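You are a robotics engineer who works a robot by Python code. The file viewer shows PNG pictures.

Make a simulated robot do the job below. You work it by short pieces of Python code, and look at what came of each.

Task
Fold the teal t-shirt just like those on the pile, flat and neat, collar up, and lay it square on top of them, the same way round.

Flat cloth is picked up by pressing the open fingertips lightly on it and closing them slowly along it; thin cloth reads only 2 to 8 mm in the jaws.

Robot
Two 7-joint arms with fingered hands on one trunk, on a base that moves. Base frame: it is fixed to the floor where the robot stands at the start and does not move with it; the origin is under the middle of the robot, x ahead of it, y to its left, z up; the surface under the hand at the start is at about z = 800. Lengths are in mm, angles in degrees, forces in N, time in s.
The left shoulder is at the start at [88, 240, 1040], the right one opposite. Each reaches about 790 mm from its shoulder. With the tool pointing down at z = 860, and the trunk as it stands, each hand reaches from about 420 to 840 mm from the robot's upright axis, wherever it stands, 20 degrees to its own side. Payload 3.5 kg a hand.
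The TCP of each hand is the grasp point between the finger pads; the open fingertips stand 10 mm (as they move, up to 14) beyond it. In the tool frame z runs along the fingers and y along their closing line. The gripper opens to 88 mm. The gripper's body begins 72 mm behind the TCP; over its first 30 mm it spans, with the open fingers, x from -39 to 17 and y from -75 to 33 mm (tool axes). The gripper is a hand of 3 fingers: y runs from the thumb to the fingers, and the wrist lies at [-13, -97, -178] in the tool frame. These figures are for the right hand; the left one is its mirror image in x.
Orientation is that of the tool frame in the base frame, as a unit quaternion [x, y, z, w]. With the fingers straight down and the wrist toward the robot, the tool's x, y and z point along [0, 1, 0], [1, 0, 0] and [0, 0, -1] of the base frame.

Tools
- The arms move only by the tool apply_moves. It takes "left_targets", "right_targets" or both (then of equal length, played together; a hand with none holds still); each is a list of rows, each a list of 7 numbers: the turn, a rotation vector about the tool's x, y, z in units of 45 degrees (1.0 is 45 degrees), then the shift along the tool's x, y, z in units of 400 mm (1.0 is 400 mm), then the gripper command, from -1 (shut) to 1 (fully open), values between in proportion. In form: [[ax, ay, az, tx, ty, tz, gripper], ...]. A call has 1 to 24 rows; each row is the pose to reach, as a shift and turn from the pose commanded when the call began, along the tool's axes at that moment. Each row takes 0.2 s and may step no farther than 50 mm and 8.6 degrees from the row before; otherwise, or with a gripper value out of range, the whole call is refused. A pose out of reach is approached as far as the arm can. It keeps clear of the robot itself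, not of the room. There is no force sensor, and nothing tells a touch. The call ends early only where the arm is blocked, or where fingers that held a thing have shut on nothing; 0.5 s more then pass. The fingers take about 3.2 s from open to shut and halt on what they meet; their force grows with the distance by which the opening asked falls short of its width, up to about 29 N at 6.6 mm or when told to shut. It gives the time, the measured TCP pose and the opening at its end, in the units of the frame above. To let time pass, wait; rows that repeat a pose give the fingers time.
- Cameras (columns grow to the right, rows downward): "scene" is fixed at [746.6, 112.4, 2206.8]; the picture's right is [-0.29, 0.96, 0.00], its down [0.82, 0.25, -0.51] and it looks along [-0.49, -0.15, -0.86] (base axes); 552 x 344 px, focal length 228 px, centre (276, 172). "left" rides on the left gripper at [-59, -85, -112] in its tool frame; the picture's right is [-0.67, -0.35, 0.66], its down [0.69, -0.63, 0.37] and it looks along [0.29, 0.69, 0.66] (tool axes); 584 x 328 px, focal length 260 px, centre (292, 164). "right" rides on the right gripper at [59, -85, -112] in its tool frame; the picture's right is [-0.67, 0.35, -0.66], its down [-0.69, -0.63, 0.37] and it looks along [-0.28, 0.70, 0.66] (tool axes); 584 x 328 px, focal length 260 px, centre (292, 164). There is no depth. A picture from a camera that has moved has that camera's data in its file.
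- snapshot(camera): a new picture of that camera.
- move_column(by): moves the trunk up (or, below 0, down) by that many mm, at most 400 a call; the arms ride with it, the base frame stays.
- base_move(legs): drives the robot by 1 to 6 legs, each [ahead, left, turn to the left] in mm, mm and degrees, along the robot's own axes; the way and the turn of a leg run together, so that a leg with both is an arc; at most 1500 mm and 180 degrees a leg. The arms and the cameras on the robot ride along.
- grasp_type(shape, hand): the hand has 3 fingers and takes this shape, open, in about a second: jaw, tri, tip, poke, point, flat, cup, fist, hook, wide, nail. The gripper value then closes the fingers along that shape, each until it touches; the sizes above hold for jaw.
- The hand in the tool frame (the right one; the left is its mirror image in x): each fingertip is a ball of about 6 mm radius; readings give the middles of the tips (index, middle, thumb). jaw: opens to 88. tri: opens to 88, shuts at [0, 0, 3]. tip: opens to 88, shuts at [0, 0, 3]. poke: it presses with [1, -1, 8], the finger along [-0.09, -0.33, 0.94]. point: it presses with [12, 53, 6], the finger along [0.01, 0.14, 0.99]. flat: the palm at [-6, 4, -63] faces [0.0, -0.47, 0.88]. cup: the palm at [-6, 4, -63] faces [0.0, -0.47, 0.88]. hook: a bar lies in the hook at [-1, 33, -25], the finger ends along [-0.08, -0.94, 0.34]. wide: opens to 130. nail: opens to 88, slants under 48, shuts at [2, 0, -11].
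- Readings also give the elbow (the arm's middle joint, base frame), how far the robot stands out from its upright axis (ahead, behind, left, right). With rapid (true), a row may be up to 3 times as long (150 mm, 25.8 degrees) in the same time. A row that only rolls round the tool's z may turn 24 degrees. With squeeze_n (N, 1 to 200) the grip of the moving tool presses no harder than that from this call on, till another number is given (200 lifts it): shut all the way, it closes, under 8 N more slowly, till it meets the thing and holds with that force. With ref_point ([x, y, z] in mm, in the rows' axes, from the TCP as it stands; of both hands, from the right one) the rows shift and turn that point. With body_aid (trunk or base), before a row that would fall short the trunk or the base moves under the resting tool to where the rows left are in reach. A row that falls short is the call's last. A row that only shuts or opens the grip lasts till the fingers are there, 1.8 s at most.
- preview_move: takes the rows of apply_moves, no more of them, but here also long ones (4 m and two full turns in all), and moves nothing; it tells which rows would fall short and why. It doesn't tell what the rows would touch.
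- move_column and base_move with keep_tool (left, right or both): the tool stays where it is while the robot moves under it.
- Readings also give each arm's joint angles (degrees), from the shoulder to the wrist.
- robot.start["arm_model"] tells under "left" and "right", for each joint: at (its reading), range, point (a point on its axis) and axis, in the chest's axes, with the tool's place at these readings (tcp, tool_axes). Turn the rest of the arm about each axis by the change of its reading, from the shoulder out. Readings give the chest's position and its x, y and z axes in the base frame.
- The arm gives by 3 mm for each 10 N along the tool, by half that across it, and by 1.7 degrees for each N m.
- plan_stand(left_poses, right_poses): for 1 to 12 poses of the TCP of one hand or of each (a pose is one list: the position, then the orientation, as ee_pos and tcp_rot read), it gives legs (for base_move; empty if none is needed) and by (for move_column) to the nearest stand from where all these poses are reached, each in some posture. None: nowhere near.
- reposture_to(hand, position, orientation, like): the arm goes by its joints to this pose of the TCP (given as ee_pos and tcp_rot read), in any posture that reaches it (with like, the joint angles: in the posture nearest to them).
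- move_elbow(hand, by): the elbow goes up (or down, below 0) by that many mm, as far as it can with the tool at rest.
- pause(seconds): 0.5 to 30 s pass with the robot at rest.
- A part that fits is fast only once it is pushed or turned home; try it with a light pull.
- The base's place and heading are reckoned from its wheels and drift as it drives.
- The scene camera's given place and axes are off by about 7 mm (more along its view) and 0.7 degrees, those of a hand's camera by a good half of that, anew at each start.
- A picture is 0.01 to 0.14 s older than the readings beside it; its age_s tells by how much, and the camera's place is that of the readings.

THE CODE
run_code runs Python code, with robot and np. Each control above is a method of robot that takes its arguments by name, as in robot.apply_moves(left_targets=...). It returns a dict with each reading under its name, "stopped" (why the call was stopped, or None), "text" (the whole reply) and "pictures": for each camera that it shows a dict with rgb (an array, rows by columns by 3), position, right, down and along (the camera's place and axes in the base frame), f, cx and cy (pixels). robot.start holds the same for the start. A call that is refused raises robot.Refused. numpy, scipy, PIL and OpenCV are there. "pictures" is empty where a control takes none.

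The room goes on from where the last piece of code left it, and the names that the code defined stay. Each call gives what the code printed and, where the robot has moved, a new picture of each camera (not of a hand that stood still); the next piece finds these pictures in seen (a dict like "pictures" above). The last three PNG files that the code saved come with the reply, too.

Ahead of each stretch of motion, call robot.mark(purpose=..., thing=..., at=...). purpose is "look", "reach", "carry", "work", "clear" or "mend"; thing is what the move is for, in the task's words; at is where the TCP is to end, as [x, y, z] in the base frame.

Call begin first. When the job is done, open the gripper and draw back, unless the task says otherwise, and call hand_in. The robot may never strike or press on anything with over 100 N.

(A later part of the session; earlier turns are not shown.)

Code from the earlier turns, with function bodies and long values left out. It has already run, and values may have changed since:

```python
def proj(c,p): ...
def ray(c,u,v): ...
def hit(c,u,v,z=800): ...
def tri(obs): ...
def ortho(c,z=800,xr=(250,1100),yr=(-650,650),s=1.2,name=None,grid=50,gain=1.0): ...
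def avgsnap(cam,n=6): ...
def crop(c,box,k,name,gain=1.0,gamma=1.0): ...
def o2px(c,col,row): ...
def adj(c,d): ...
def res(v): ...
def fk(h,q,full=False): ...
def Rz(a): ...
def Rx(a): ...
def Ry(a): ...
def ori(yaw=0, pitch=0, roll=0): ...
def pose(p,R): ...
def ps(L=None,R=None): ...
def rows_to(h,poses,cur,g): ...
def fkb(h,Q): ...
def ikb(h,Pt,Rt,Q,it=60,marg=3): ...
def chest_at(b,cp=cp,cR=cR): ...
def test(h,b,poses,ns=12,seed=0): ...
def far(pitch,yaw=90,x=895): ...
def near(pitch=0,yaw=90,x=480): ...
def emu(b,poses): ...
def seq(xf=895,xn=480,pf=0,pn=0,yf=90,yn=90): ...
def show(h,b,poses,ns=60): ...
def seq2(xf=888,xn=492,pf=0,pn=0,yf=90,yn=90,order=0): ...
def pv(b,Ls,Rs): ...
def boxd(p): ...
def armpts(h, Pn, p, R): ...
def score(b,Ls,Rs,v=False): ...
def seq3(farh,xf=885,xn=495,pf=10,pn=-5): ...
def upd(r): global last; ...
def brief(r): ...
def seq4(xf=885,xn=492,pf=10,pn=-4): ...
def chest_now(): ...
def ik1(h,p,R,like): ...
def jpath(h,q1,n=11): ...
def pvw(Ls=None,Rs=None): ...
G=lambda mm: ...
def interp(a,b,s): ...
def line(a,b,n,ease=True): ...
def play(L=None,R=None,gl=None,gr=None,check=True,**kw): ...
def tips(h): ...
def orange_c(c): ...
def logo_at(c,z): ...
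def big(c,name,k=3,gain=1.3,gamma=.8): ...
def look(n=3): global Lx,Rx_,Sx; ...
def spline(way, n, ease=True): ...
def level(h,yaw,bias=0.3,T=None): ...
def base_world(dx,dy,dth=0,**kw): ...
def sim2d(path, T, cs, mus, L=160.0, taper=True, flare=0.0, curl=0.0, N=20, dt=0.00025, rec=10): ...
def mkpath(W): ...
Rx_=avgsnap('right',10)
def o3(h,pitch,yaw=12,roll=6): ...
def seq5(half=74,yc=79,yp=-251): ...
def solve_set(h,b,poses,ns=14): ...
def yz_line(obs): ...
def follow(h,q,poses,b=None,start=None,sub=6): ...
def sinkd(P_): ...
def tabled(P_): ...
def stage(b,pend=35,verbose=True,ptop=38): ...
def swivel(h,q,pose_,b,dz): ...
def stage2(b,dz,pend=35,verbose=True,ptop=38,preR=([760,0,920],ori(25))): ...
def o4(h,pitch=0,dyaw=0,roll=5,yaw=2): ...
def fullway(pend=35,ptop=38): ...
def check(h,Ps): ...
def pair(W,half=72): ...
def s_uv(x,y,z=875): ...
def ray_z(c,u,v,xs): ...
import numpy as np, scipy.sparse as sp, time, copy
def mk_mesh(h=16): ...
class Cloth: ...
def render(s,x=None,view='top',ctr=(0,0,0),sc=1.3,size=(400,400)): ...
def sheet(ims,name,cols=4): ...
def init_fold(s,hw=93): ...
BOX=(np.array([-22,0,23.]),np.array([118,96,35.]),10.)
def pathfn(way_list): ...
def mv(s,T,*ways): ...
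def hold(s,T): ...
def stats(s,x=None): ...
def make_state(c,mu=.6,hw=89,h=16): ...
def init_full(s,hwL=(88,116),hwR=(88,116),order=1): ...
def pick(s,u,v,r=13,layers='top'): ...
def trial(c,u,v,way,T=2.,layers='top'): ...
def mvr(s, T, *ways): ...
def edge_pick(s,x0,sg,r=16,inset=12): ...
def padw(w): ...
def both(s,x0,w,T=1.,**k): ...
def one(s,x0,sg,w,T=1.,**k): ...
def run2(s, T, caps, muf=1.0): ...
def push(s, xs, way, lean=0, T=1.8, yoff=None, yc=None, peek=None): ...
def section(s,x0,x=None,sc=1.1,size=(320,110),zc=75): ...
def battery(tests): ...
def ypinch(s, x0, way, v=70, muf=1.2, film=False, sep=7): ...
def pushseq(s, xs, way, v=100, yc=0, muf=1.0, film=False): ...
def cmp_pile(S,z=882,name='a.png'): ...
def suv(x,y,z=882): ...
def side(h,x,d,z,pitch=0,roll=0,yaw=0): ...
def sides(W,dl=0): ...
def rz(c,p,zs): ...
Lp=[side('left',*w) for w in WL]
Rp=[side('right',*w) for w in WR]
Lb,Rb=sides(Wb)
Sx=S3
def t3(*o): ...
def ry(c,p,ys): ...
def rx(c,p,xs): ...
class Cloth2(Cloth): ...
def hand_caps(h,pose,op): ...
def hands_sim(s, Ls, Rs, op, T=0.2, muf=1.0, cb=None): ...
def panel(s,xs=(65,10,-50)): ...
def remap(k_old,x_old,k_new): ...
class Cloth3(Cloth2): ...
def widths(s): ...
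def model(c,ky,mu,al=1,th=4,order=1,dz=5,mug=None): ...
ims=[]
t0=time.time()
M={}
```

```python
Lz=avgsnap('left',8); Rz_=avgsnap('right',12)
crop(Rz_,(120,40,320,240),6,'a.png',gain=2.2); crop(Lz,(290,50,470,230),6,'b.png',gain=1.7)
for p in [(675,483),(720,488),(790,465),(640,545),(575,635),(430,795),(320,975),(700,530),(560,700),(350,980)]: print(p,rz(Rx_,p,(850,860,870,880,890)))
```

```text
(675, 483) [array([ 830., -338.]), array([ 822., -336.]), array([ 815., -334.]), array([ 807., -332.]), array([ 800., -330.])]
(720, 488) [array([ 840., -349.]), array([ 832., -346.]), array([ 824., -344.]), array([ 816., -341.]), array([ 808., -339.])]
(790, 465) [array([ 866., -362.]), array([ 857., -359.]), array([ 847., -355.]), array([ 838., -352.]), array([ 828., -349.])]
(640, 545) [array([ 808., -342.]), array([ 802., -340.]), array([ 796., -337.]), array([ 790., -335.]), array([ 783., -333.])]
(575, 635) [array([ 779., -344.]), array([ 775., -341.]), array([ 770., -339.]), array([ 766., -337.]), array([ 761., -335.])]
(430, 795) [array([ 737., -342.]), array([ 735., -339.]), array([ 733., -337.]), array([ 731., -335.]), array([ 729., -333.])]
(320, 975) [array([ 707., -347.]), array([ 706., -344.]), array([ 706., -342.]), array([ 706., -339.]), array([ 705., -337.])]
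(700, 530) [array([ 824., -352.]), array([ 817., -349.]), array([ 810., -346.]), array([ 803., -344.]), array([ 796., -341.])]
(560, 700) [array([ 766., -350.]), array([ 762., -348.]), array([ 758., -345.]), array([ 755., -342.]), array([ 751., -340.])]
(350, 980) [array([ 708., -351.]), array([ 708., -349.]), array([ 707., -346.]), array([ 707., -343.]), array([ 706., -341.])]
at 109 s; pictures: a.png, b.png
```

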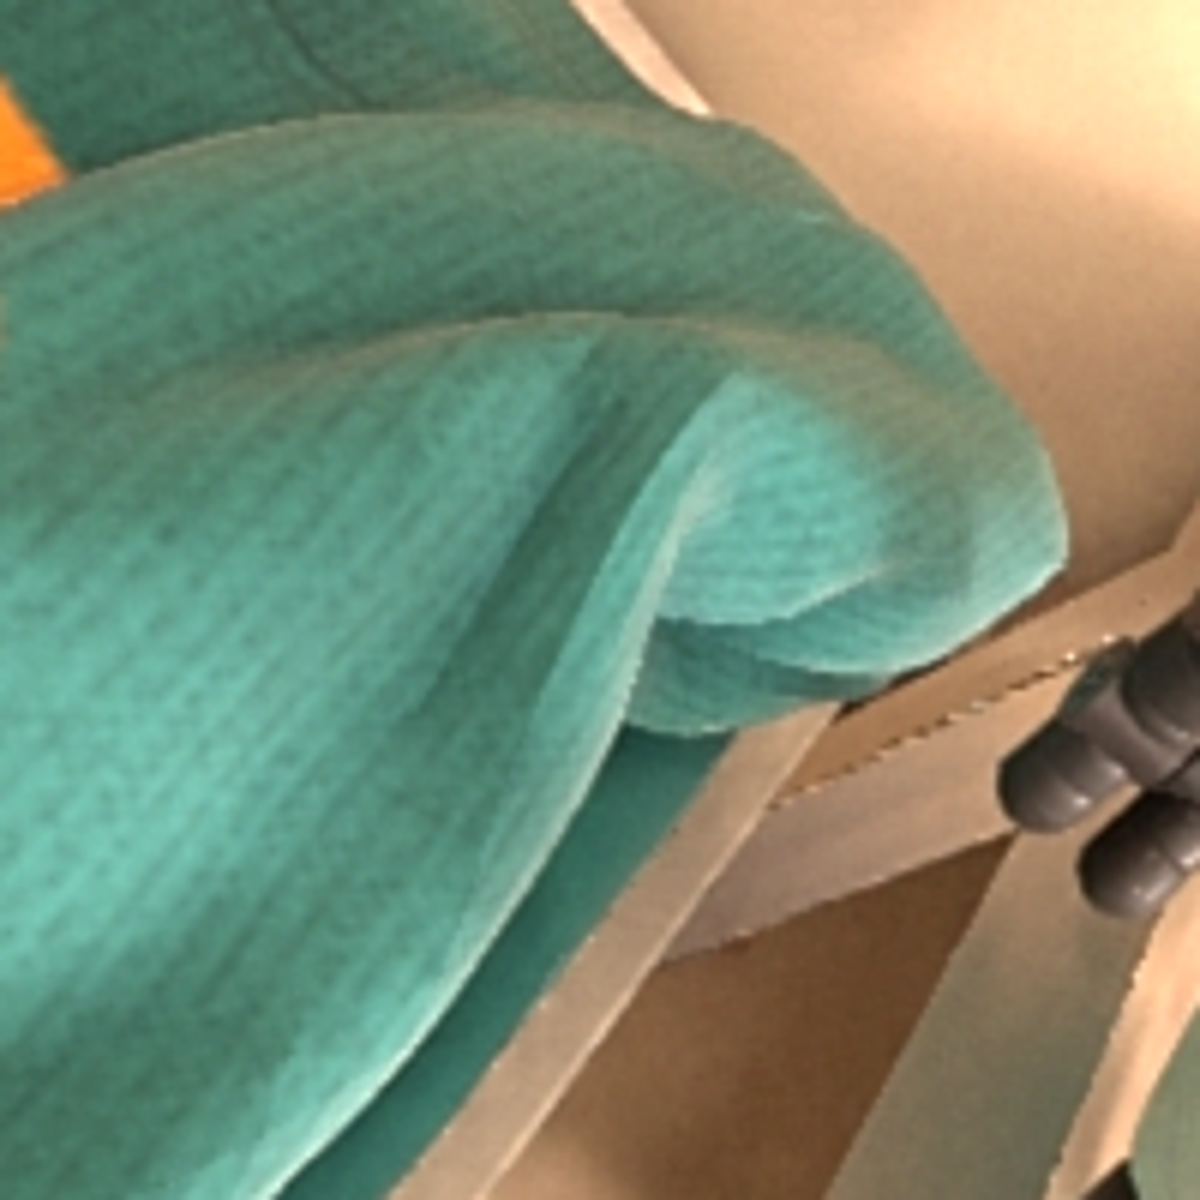

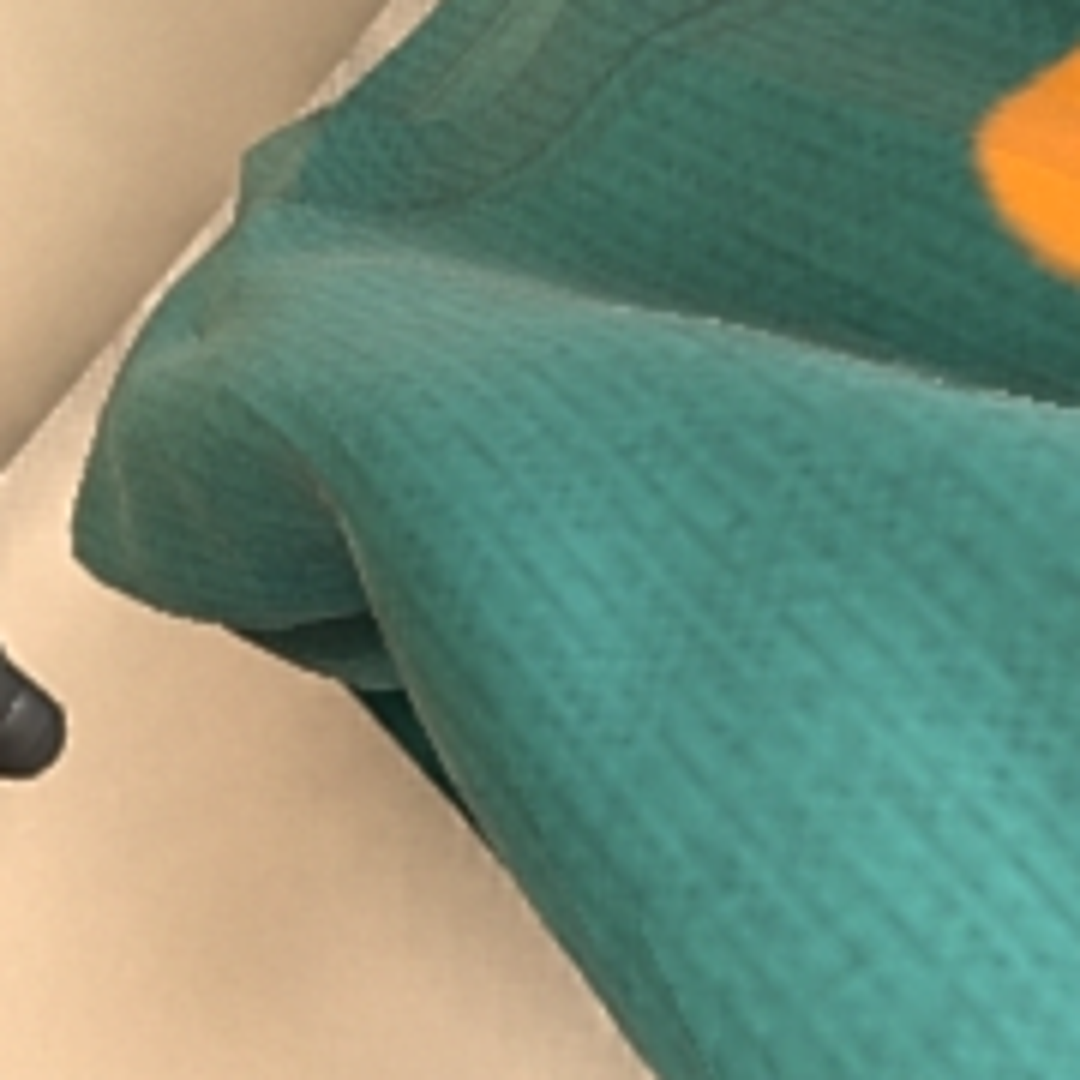

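```python
M2={}
for key in((45,.008,1.),(50,.008,1.2)): M2[key]=M[key]
def act(s,W,op,muf=1.,T=.2):
    L,R=sides(W); hands_sim(s,L,R,op,T=T,muf=muf)
def sh_push(s,x=835,d=84,op=30):
    act(s,[(x,128,874,0,-4,0),(x,110,874,0,-2,0),(x,d,875,0,0,4),(x,110,879,0,-2,0),(x,125,905,0,-2,0)],op)
def stroke(s,x,z=890,d0=35,d1=105,op=40,yaw=15,dx=0):
    act(s,[(x,d0,935,0,0,yaw),(x,d0,z,0,0,yaw),(x+dx/3,d0+(d1-d0)/3,z,0,0,yaw),(x+dx*2/3,d0+(d1-d0)*2/3,z,0,0,yaw),(x+dx,d1,z,0,0,yaw),(x+dx,d1,935,0,0,yaw)],op,T=.16)
ims=[]; t0=time.time()
s,st,_=M2[(50,.008,1.2)]
s.load(st); ims.append(panel(s))
stroke(s,780); s.run(.2); print('stroke',widths(s)); ims.append(panel(s))
s.load(st); sh_push(s); s.run(.2); print('push',widths(s)); ims.append(panel(s)); st2=s.snap()
stroke(s,780); s.run(.2); print('push+stroke',widths(s)); ims.append(panel(s))
stroke(s,840,d1=90); s.run(.2); print('push+2 strokes',widths(s)); ims.append(panel(s))
s.load(st2); stroke(s,800,d1=85,op=70); s.run(.2); print('push+short wide',widths(s)); ims.append(panel(s))
sheet(ims,'b.png',6); print(time.time()-t0)
```

```text
stroke [(95, -93), (95, -95), (105, -108), (108, -109), (109, -110)] W 234 x -135..110 zmax 40 z95 33
push [(94, -93), (87, -87), (91, -89), (95, -96), (96, -100)] W 204 x -135..111 zmax 54 z95 45
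push+stroke [(97, -90), (101, -91), (111, -101), (113, -103), (116, -105)] W 227 x -135..108 zmax 40 z95 33
push+2 strokes [(97, -90), (101, -91), (111, -102), (113, -104), (116, -107)] W 229 x -135..108 zmax 40 z95 33
push+short wide [(94, -95), (93, -95), (105, -109), (106, -110), (107, -111)] W 227 x -136..108 zmax 43 z95 33
18.86588144302368
at 109 s; pictures: b.png
```

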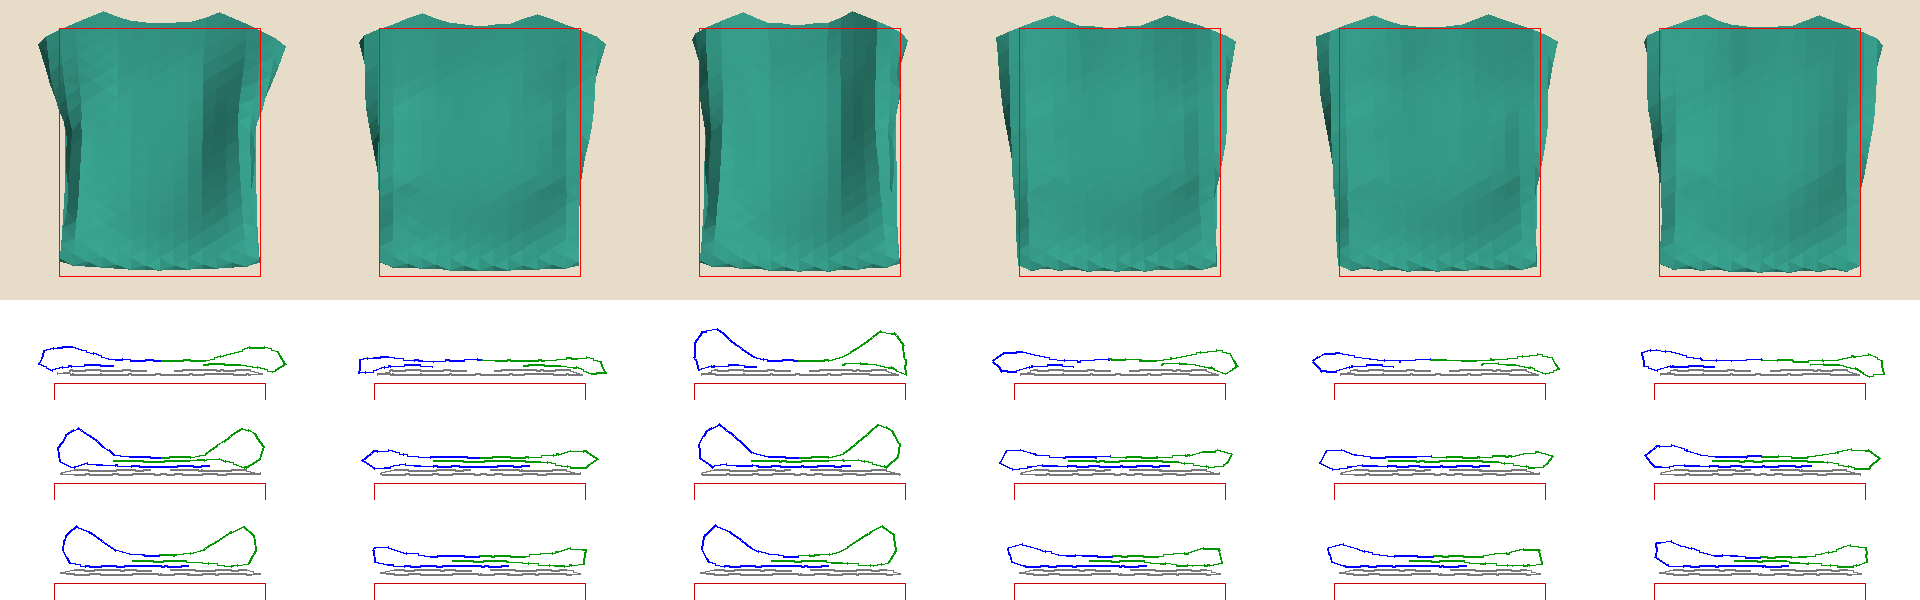

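```python
robot.mark(purpose='work',thing="teal t-shirt's shoulder ends, tucked in",at=[838,-170,877])
WR=[(812,123,914,0,-4,0),(834,124,902,0,-4,0),(838,124,884,0,-4,0),(838,110,882,0,-3,1),(838,94,881,0,-1,3),(838,80,880,0,0,5)]
WL=[(812,124,912,0,-4,0),(832,128,896,0,-4,0),(836,127,875,0,-4,0),(836,112,874,0,-3,1),(837,95,876,0,-1,3),(838,80,877,0,0,5)]
Lq=[side('left',*w) for w in WL]; Rq=[side('right',*w) for w in WR]
check('right',Rq)
g=[G(46),G(38),G(34),G(34),G(34),G(34)]
r=play(Lq,Rq,g,g)
look(4); cmp_pile(Sx)
```

```text
right [ 812. -373.  914.] [ 95.  54. -64.  71.  88. -80.  58.] e 0.0 elbow [ 462. -505. 1062.] sink 30.0 table 210.0
right [ 834. -374.  902.] [ 95.  49. -64.  63.  87. -77.  53.] e 0.0 elbow [ 473. -485. 1054.] sink 20.0 table 204.0
right [ 838. -374.  884.] [ 94.  48. -64.  61.  85. -74.  52.] e 0.0 elbow [ 475. -482. 1046.] sink 8.0 table 196.0
right [ 838. -360.  882.] [ 94.  47. -64.  61.  85. -74.  52.] e 0.0 elbow [ 477. -477. 1044.] sink 20.0 table 194.0
right [ 838. -344.  881.] [ 94.  46. -63.  61.  86. -73.  50.] e 0.0 elbow [ 479. -473. 1041.] sink 34.0 table 191.0
right [ 838. -330.  880.] [ 94.  45. -63.  61.  87. -72.  49.] e 0.0 elbow [ 481. -469. 1039.] sink 48.0 table 189.0
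t 111.4 stopped None base [115.3, -97.3, -4.7] chest [168.6, -102.1, 1046.5]
left [838.5, -170.5, 876.4] gap 33.6 q [106.2, 20.1, -74.2, 46.0, 83.5, -77.9, 76.3] elbow [541.0, 62.0, 1059.0] tips [[-5.3, 22.9, 4.0], [8.9, 23.3, 3.2], [-0.2, -24.0, 2.5]]
right [838.4, -330.0, 879.9] gap 33.6 q [94.2, 46.5, -63.8, 62.9, 87.4, -71.9, 50.4] elbow [478.0, -472.0, 1043.0] tips [[5.3, 23.1, 2.8], [-9.7, 23.5, 2.1], [-0.2, -23.6, 2.8]]
left dev [ 0.5 -0.5 -0.6] [ 0.2 -0.   0.1]
right dev [ 0.4  0.  -0.1] [ 0.1 -0.1 -0.2]
at 111 s; pictures: scene, right, left, b.png, c.png, a.png
```

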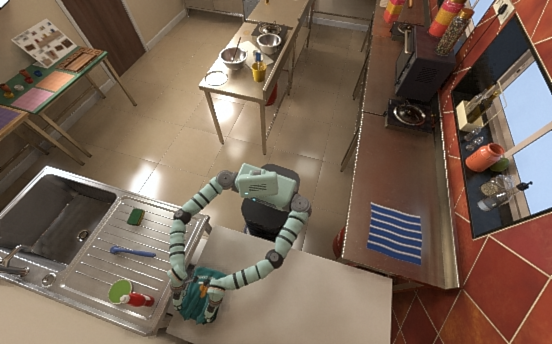

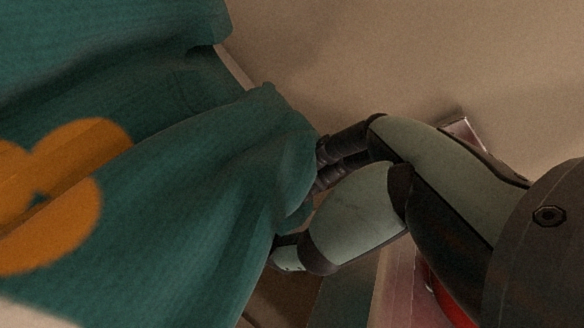

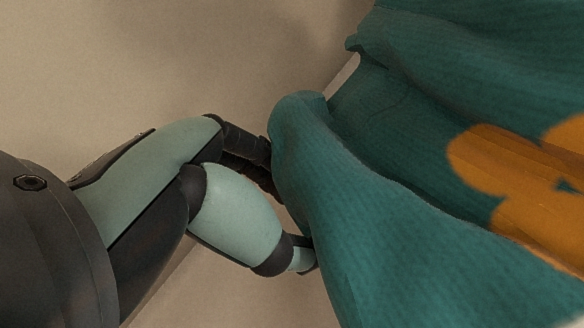

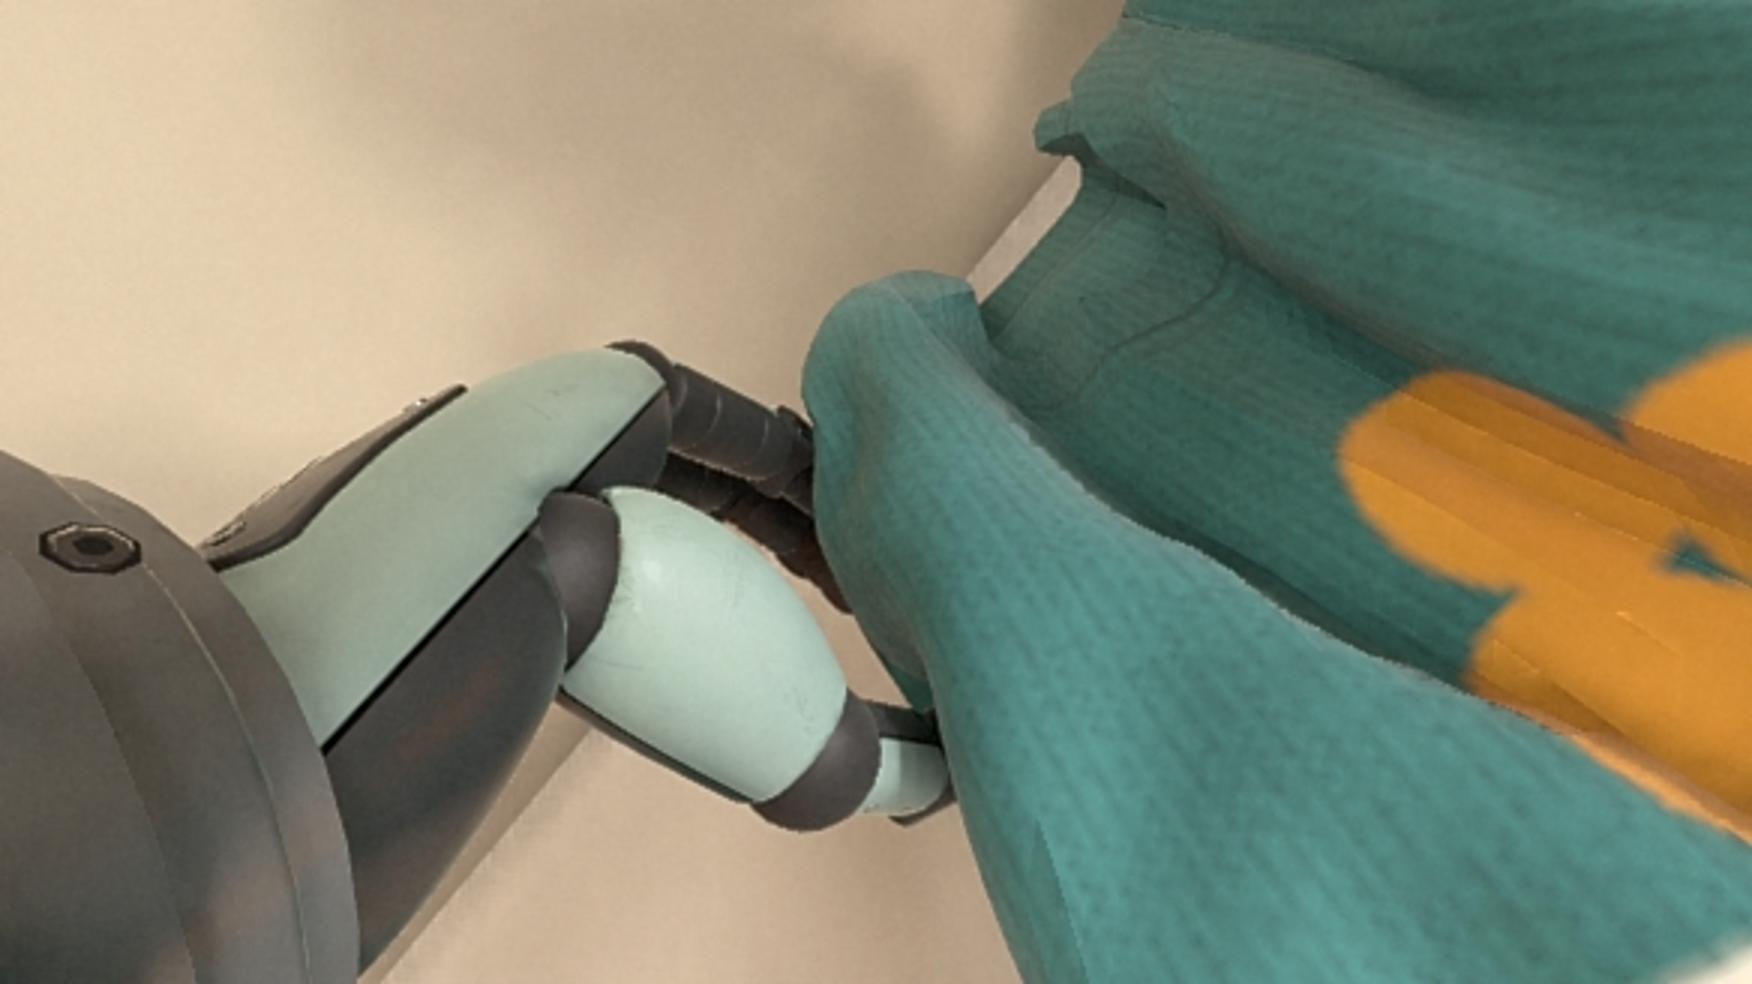

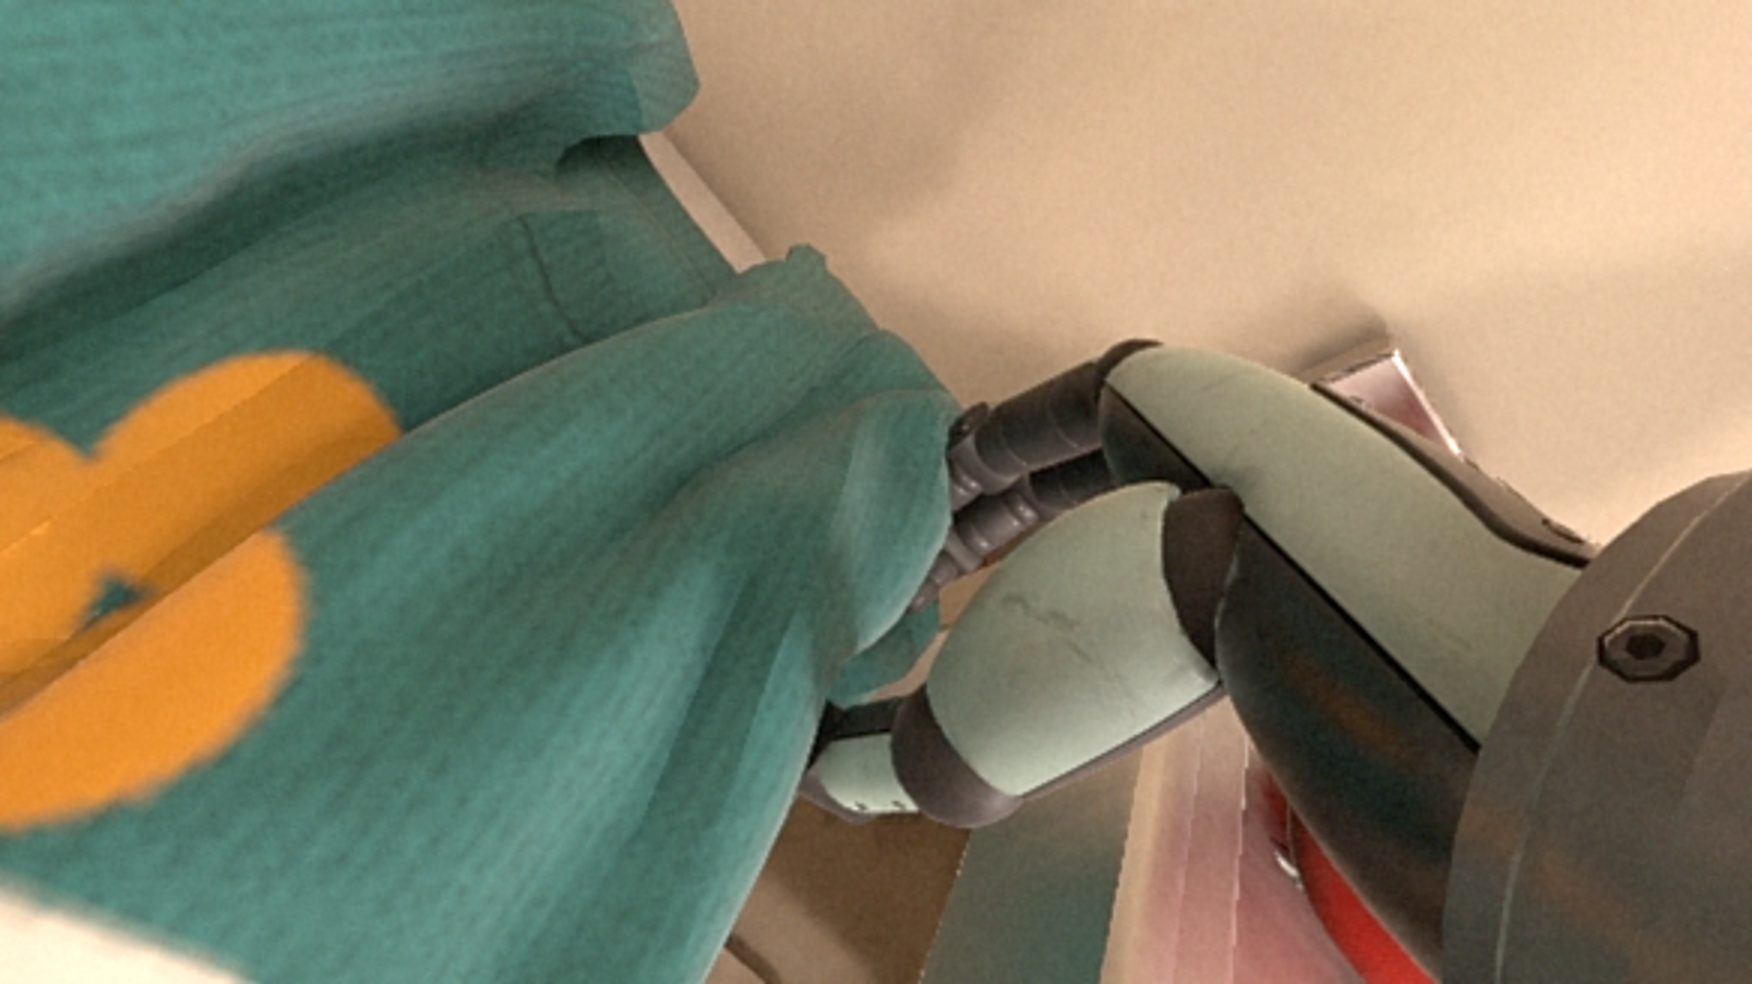

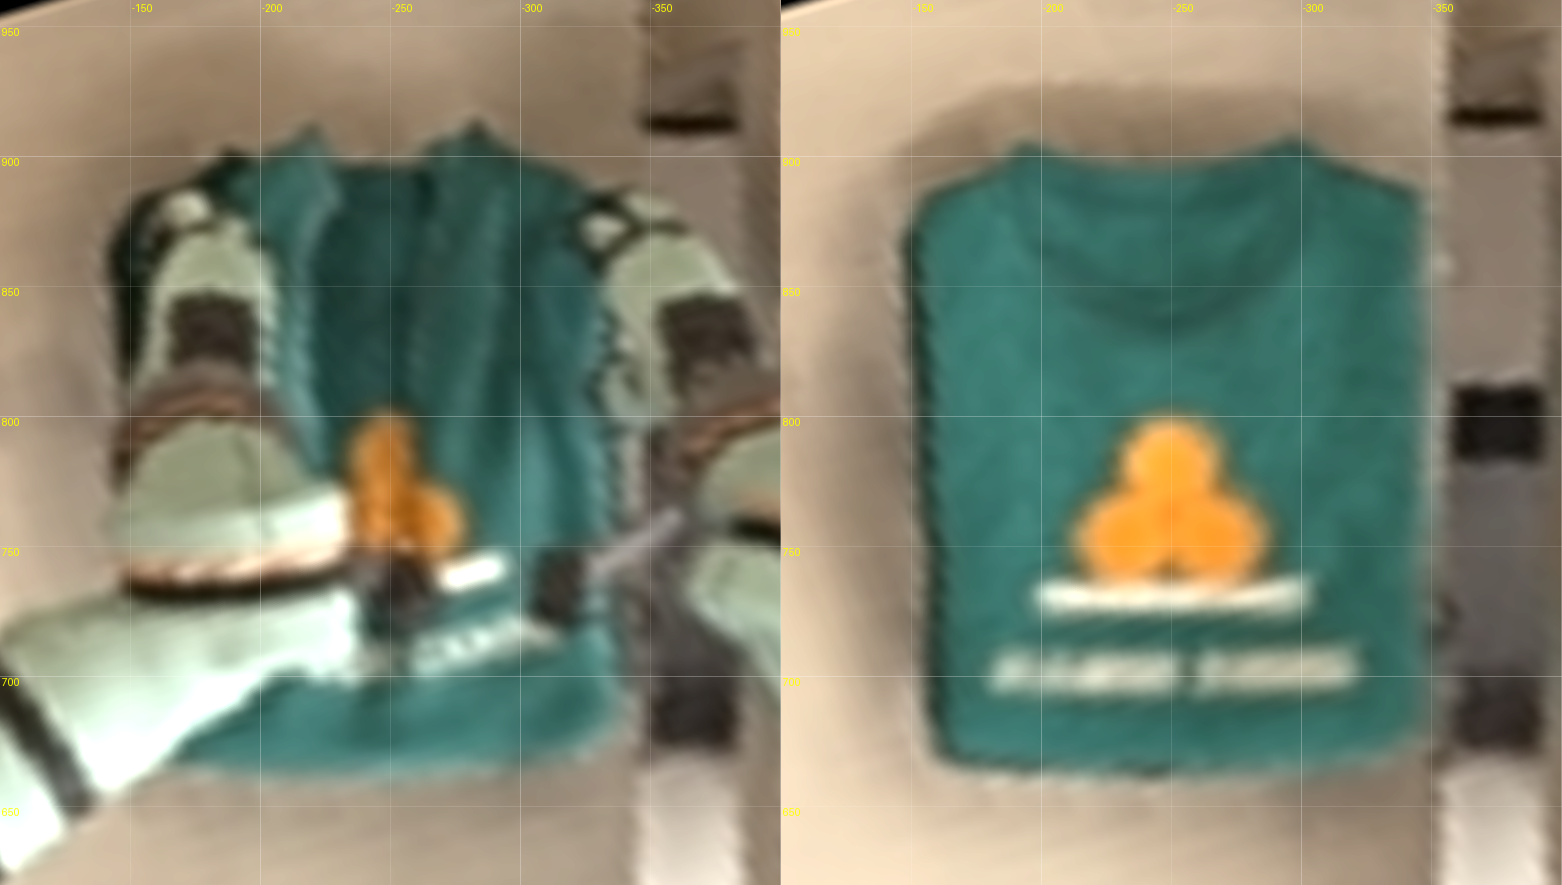

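```python
Wc=[(838,98,884,0,0,5),(834,104,912,0,4,6),(826,86,942,0,11,8),(818,54,950,0,18,10),(812,30,945,0,23,11),(810,20,936,0,25,11)]
Lc,Rc=sides(Wc)
Ws=[(810,19,915,0,25,11),(810,26,900,0,24,11),(810,45,897,0,19,9),(810,66,894,0,13,6),(810,86,892,0,7,3)]
Lst,Rst=sides(Ws)
check('right',Rc+Rst); check('left',Lc+Lst); print(pvw(Lc+Lst,Rc+Rst))
for (p,R),(p2,R2) in zip(Lc+Lst,Rc+Rst): print((p+R@[-59,-85,-112]).round(),(p2+R2@[59,-85,-112]).round(),(p+R@[13,-97,-178]).round(),(p2+R2@[-13,-97,-178]).round())
```

```text
right [ 838. -348.  884.] [ 94.  47. -63.  61.  89. -71.  47.] e 0.0 elbow [ 478. -478. 1042.] sink 31.0 table 192.0
right [ 834. -354.  912.] [ 94.  50. -60.  61.  94. -73.  44.] e 0.0 elbow [ 472. -489. 1051.] sink 39.0 table 201.0
right [ 826. -336.  942.] [ 95.  51. -57.  63. 100. -73.  43.] e 0.0 elbow [ 468. -496. 1057.] sink 72.0 table 205.0
right [ 818. -304.  950.] [ 93.  51. -54.  67. 103. -70.  44.] e 0.0 elbow [ 467. -498. 1051.] sink 97.0 table 200.0
right [ 812. -280.  945.] [ 91.  51. -53.  70. 103. -66.  45.] e 0.0 elbow [ 466. -500. 1040.] sink 93.0 table 190.0
right [ 810. -270.  936.] [ 89.  51. -53.  71. 102. -63.  46.] e 0.0 elbow [ 465. -500. 1032.] sink 85.0 table 182.0
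right [ 810. -269.  915.] [ 87.  50. -53.  71. 100. -61.  45.] e 0.0 elbow [ 464. -501. 1021.] sink 74.0 table 171.0
right [ 810. -276.  900.] [ 86.  50. -54.  71.  99. -60.  44.] e 0.0 elbow [ 462. -503. 1015.] sink 68.0 table 165.0
right [ 810. -295.  897.] [ 87.  51. -56.  71.  97. -63.  47.] e 0.0 elbow [ 461. -506. 1023.] sink 74.0 table 173.0
right [ 810. -316.  894.] [ 89.  53. -59.  72.  94. -67.  51.] e 0.0 elbow [ 460. -508. 1033.] sink 59.0 table 183.0
right [ 810. -336.  892.] [ 91.  53. -61.  73.  91. -71.  56.] e 0.0 elbow [ 460. -508. 1041.] sink 41.0 table 191.0
left [ 838. -152.  884.] [105.  24. -74.  50.  84. -78.  76.] e 0.0 elbow [ 547.   80. 1060.] sink 190.0 table 208.0
left [ 834. -146.  912.] [106.  29. -72.  56.  86. -78.  77.] e 0.0 elbow [ 549.  104. 1071.] sink 219.0 table 213.0
left [ 826. -164.  942.] [106.  31. -68.  60.  88. -76.  77.] e 0.0 elbow [ 549.  115. 1078.] sink 225.0 table 216.0
left [ 818. -196.  950.] [105.  30. -66.  61.  86. -70.  78.] e 0.0 elbow [ 550.  111. 1073.] sink 201.0 table 213.0
left [ 812. -220.  945.] [104.  29. -66.  62.  84. -65.  79.] e 0.0 elbow [ 550.  107. 1063.] sink 178.0 table 208.0
left [ 810. -230.  936.] [103.  28. -66.  62.  82. -62.  80.] e 0.0 elbow [ 550.  105. 1055.] sink 167.0 table 204.0
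left [ 810. -231.  915.] [101.  27. -66.  62.  79. -60.  80.] e 0.0 elbow [ 549.  105. 1044.] sink 159.0 table 194.0
left [ 810. -224.  900.] [100.  28. -67.  63.  78. -59.  81.] e 0.0 elbow [ 549.  109. 1038.] sink 162.0 table 188.0
left [ 810. -205.  897.] [101.  29. -69.  64.  80. -65.  83.] e 0.0 elbow [ 550.  113. 1045.] sink 179.0 table 195.0
left [ 810. -184.  894.] [102.  30. -71.  64.  81. -72.  86.] e 0.0 elbow [ 550.  113. 1054.] sink 196.0 table 204.0
left [ 810. -164.  892.] [104.  30. -73.  64.  83. -79.  89.] e 0.0 elbow [ 550.  111. 1062.] sink 196.0 table 209.0
['every row is in reach']
[ 748. -203.  996.] [ 748. -297.  996.] [ 743. -131. 1062.] [ 743. -369. 1062.]
[ 743. -188. 1027.] [ 743. -312. 1027.] [ 739. -111. 1088.] [ 739. -389. 1088.]
[ 734. -188. 1061.] [ 734. -312. 1061.] [ 732. -104. 1112.] [ 732. -396. 1112.]
[ 724. -203. 1070.] [ 724. -297. 1070.] [ 725. -113. 1110.] [ 725. -387. 1110.]
[ 717. -215. 1064.] [ 717. -285. 1064.] [ 719. -122. 1097.] [ 719. -378. 1097.]
[ 715. -220. 1055.] [ 715. -280. 1055.] [ 717. -126. 1084.] [ 717. -374. 1084.]
[ 715. -221. 1034.] [ 715. -279. 1034.] [ 717. -127. 1063.] [ 717. -373. 1063.]
[ 715. -217. 1019.] [ 715. -283. 1019.] [ 717. -123. 1050.] [ 717. -377. 1050.]
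[ 717. -211. 1018.] [ 717. -289. 1018.] [ 716. -121. 1056.] [ 716. -379. 1056.]
[ 719. -207. 1014.] [ 719. -293. 1014.] [ 715. -121. 1062.] [ 715. -379. 1062.]
[ 722. -204. 1010.] [ 722. -296. 1010.] [ 714. -124. 1066.] [ 714. -376. 1066.]
at 111 s; pictures: scene
```

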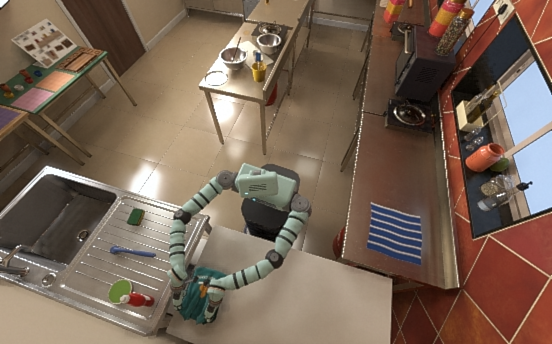

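```python
robot.mark(purpose='reach',thing="middle of the teal t-shirt, to smooth it",at=[812,-222,942])
Wc=[(838,98,884,0,0,5),(834,104,912,0,4,6),(826,86,942,0,11,8),(818,54,950,0,18,10),(812,28,942,0,24,10)]
Lc,Rc=sides(Wc); g=[G(34),G(38),G(42),G(46),G(48)]
r=play(Lc,Rc,g,g)
look(4); cmp_pile(Sx,z=890)
```

```text
t 112.9 stopped None base [115.3, -97.3, -4.7] chest [168.6, -102.1, 1046.6]
left [812.2, -223.1, 942.6] gap 47.0 q [103.2, 28.5, -64.3, 62.8, 81.9, -65.7, 81.5] elbow [548.0, 109.0, 1060.0] tips [[-4.8, 29.4, 3.5], [9.4, 30.1, 3.2], [-0.5, -29.9, 1.4]]
right [812.5, -277.4, 942.2] gap 46.9 q [89.8, 51.4, -52.1, 71.3, 101.7, -65.7, 47.8] elbow [462.0, -501.0, 1038.0] tips [[4.8, 30.0, 2.8], [-8.9, 29.4, 3.9], [-0.3, -29.9, 2.8]]
left dev [ 0.2 -1.1  0.6] [ 0.2 -0.2 -0.1]
right dev [0.5 0.6 0.2] [ 0.  -0.1  0.1]
at 113 s; pictures: scene, right, left, b.png, c.png, a.png
```

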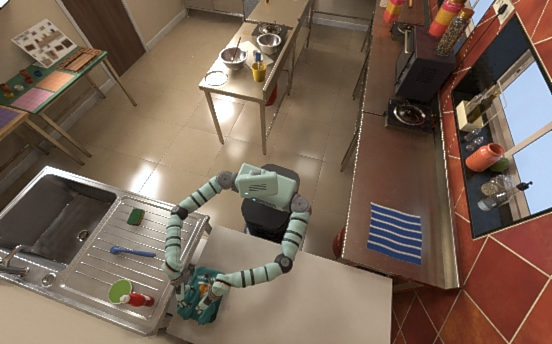

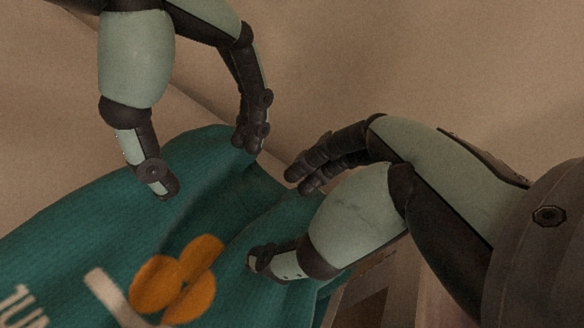

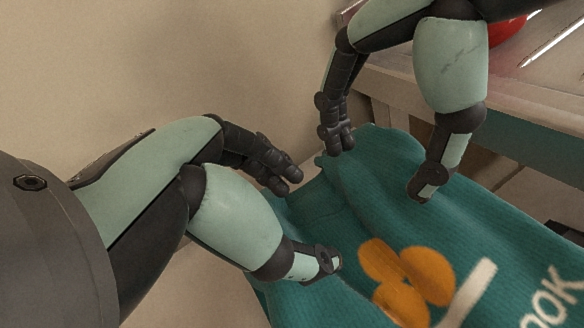

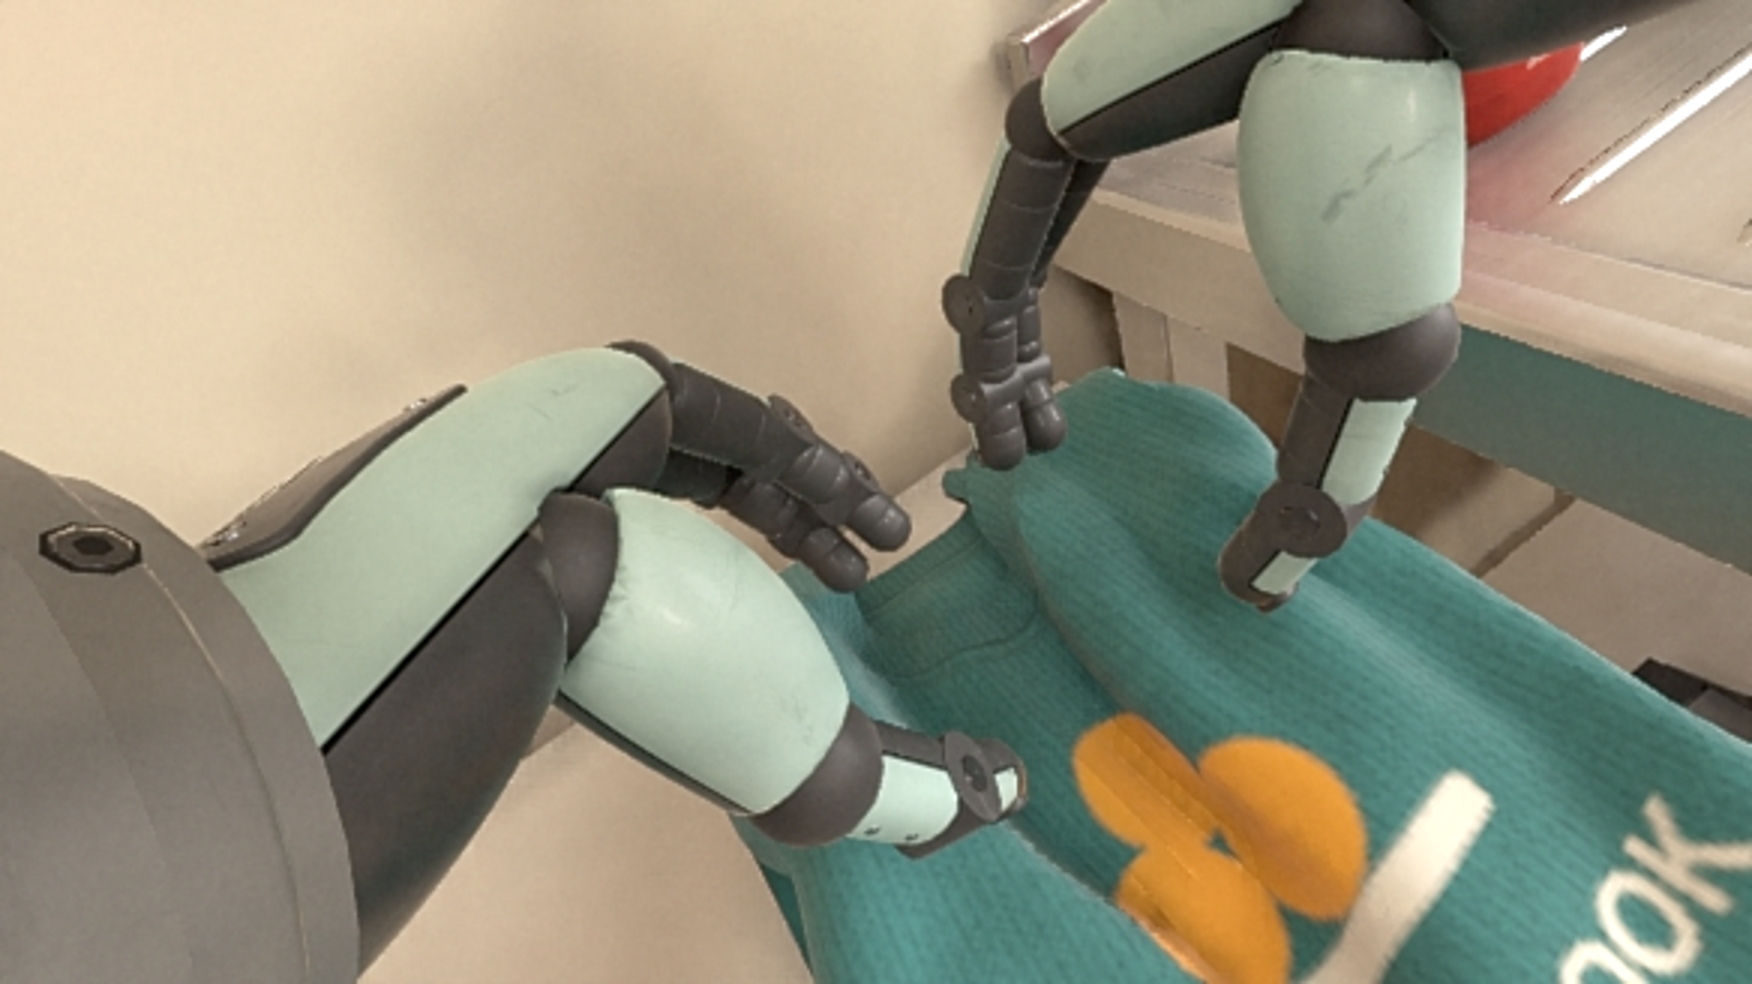

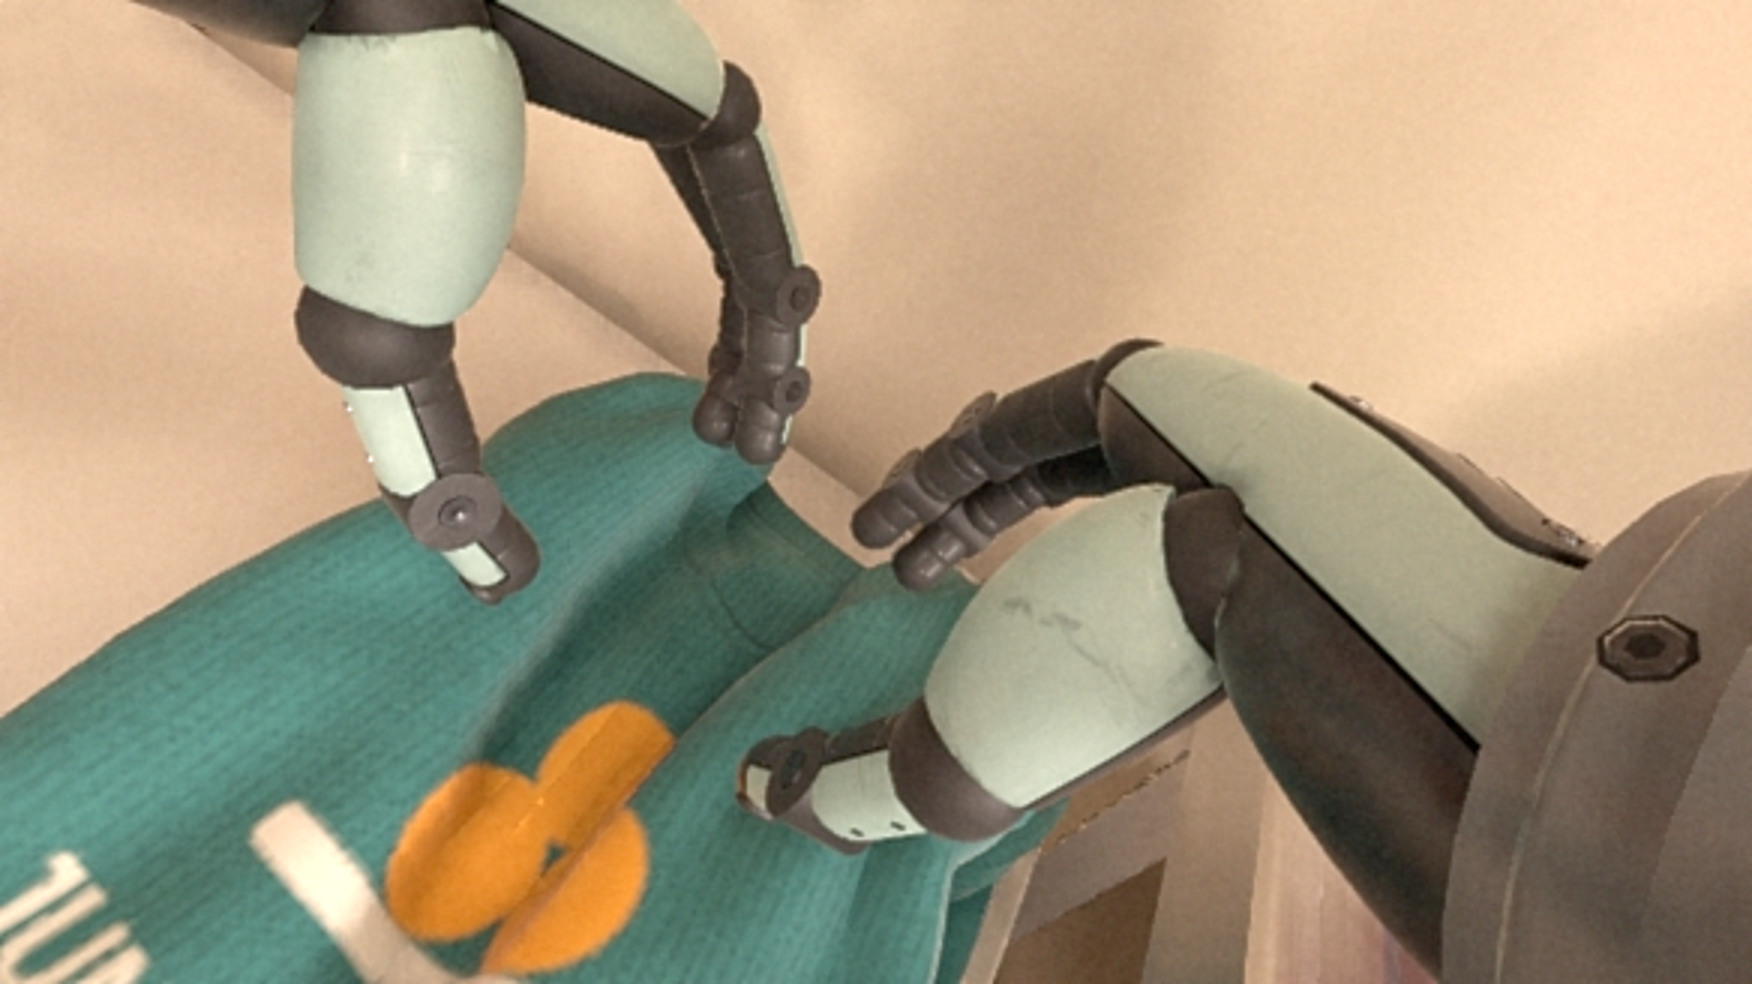

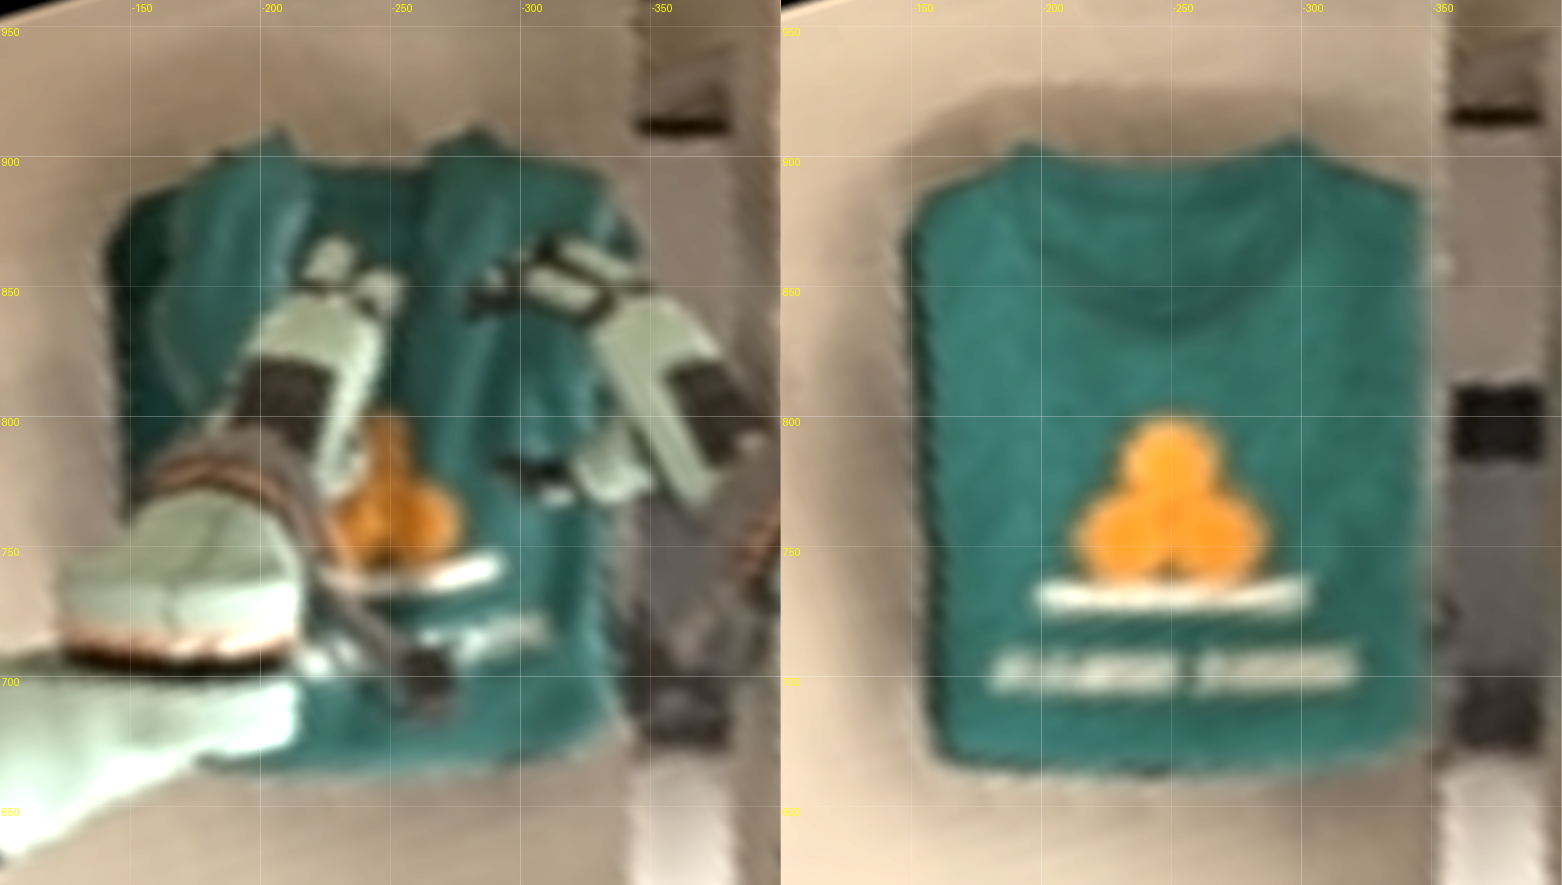

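```python
robot.mark(purpose='work',thing="teal t-shirt, smoothing the top",at=[812,-188,895])
WR=[(812,14,922,0,25,9),(812,13,904,0,25,8),(812,22,897,0,23,7),(812,38,896,0,19,6),(812,55,895,0,15,5)]
WL=[(812,33,922,0,25,9),(812,33,904,0,25,8),(812,39,897,0,23,7),(812,50,896,0,19,6),(812,62,895,0,15,5)]
Lt=[side('left',*w) for w in WL]; Rt=[side('right',*w) for w in WR]
r=play(Lt,Rt)
look(4); cmp_pile(Sx,z=885)
```

```text
t 114.4 stopped None base [115.3, -97.3, -4.7] chest [168.2, -102.1, 1046.6]
left [811.9, -188.2, 895.0] gap 47.2 q [102.3, 29.5, -70.1, 64.4, 81.2, -71.9, 87.5] elbow [548.0, 115.0, 1054.0] tips [[-4.8, 29.4, 3.5], [9.4, 30.1, 3.2], [-0.5, -29.9, 1.4]]
right [812.1, -305.3, 895.4] gap 47.0 q [89.5, 52.4, -58.6, 72.8, 93.8, -66.5, 54.2] elbow [459.0, -504.0, 1035.0] tips [[4.8, 30.0, 2.8], [-8.9, 29.4, 3.9], [-0.4, -31.0, 2.3]]
left dev [-0.1 -0.2  0. ] [ 0.   0.2 -0. ]
right dev [ 0.1 -0.3  0.4] [ 0.2  0.1 -0.2]
at 115 s; pictures: scene, right, left, b.png, c.png, a.png
```

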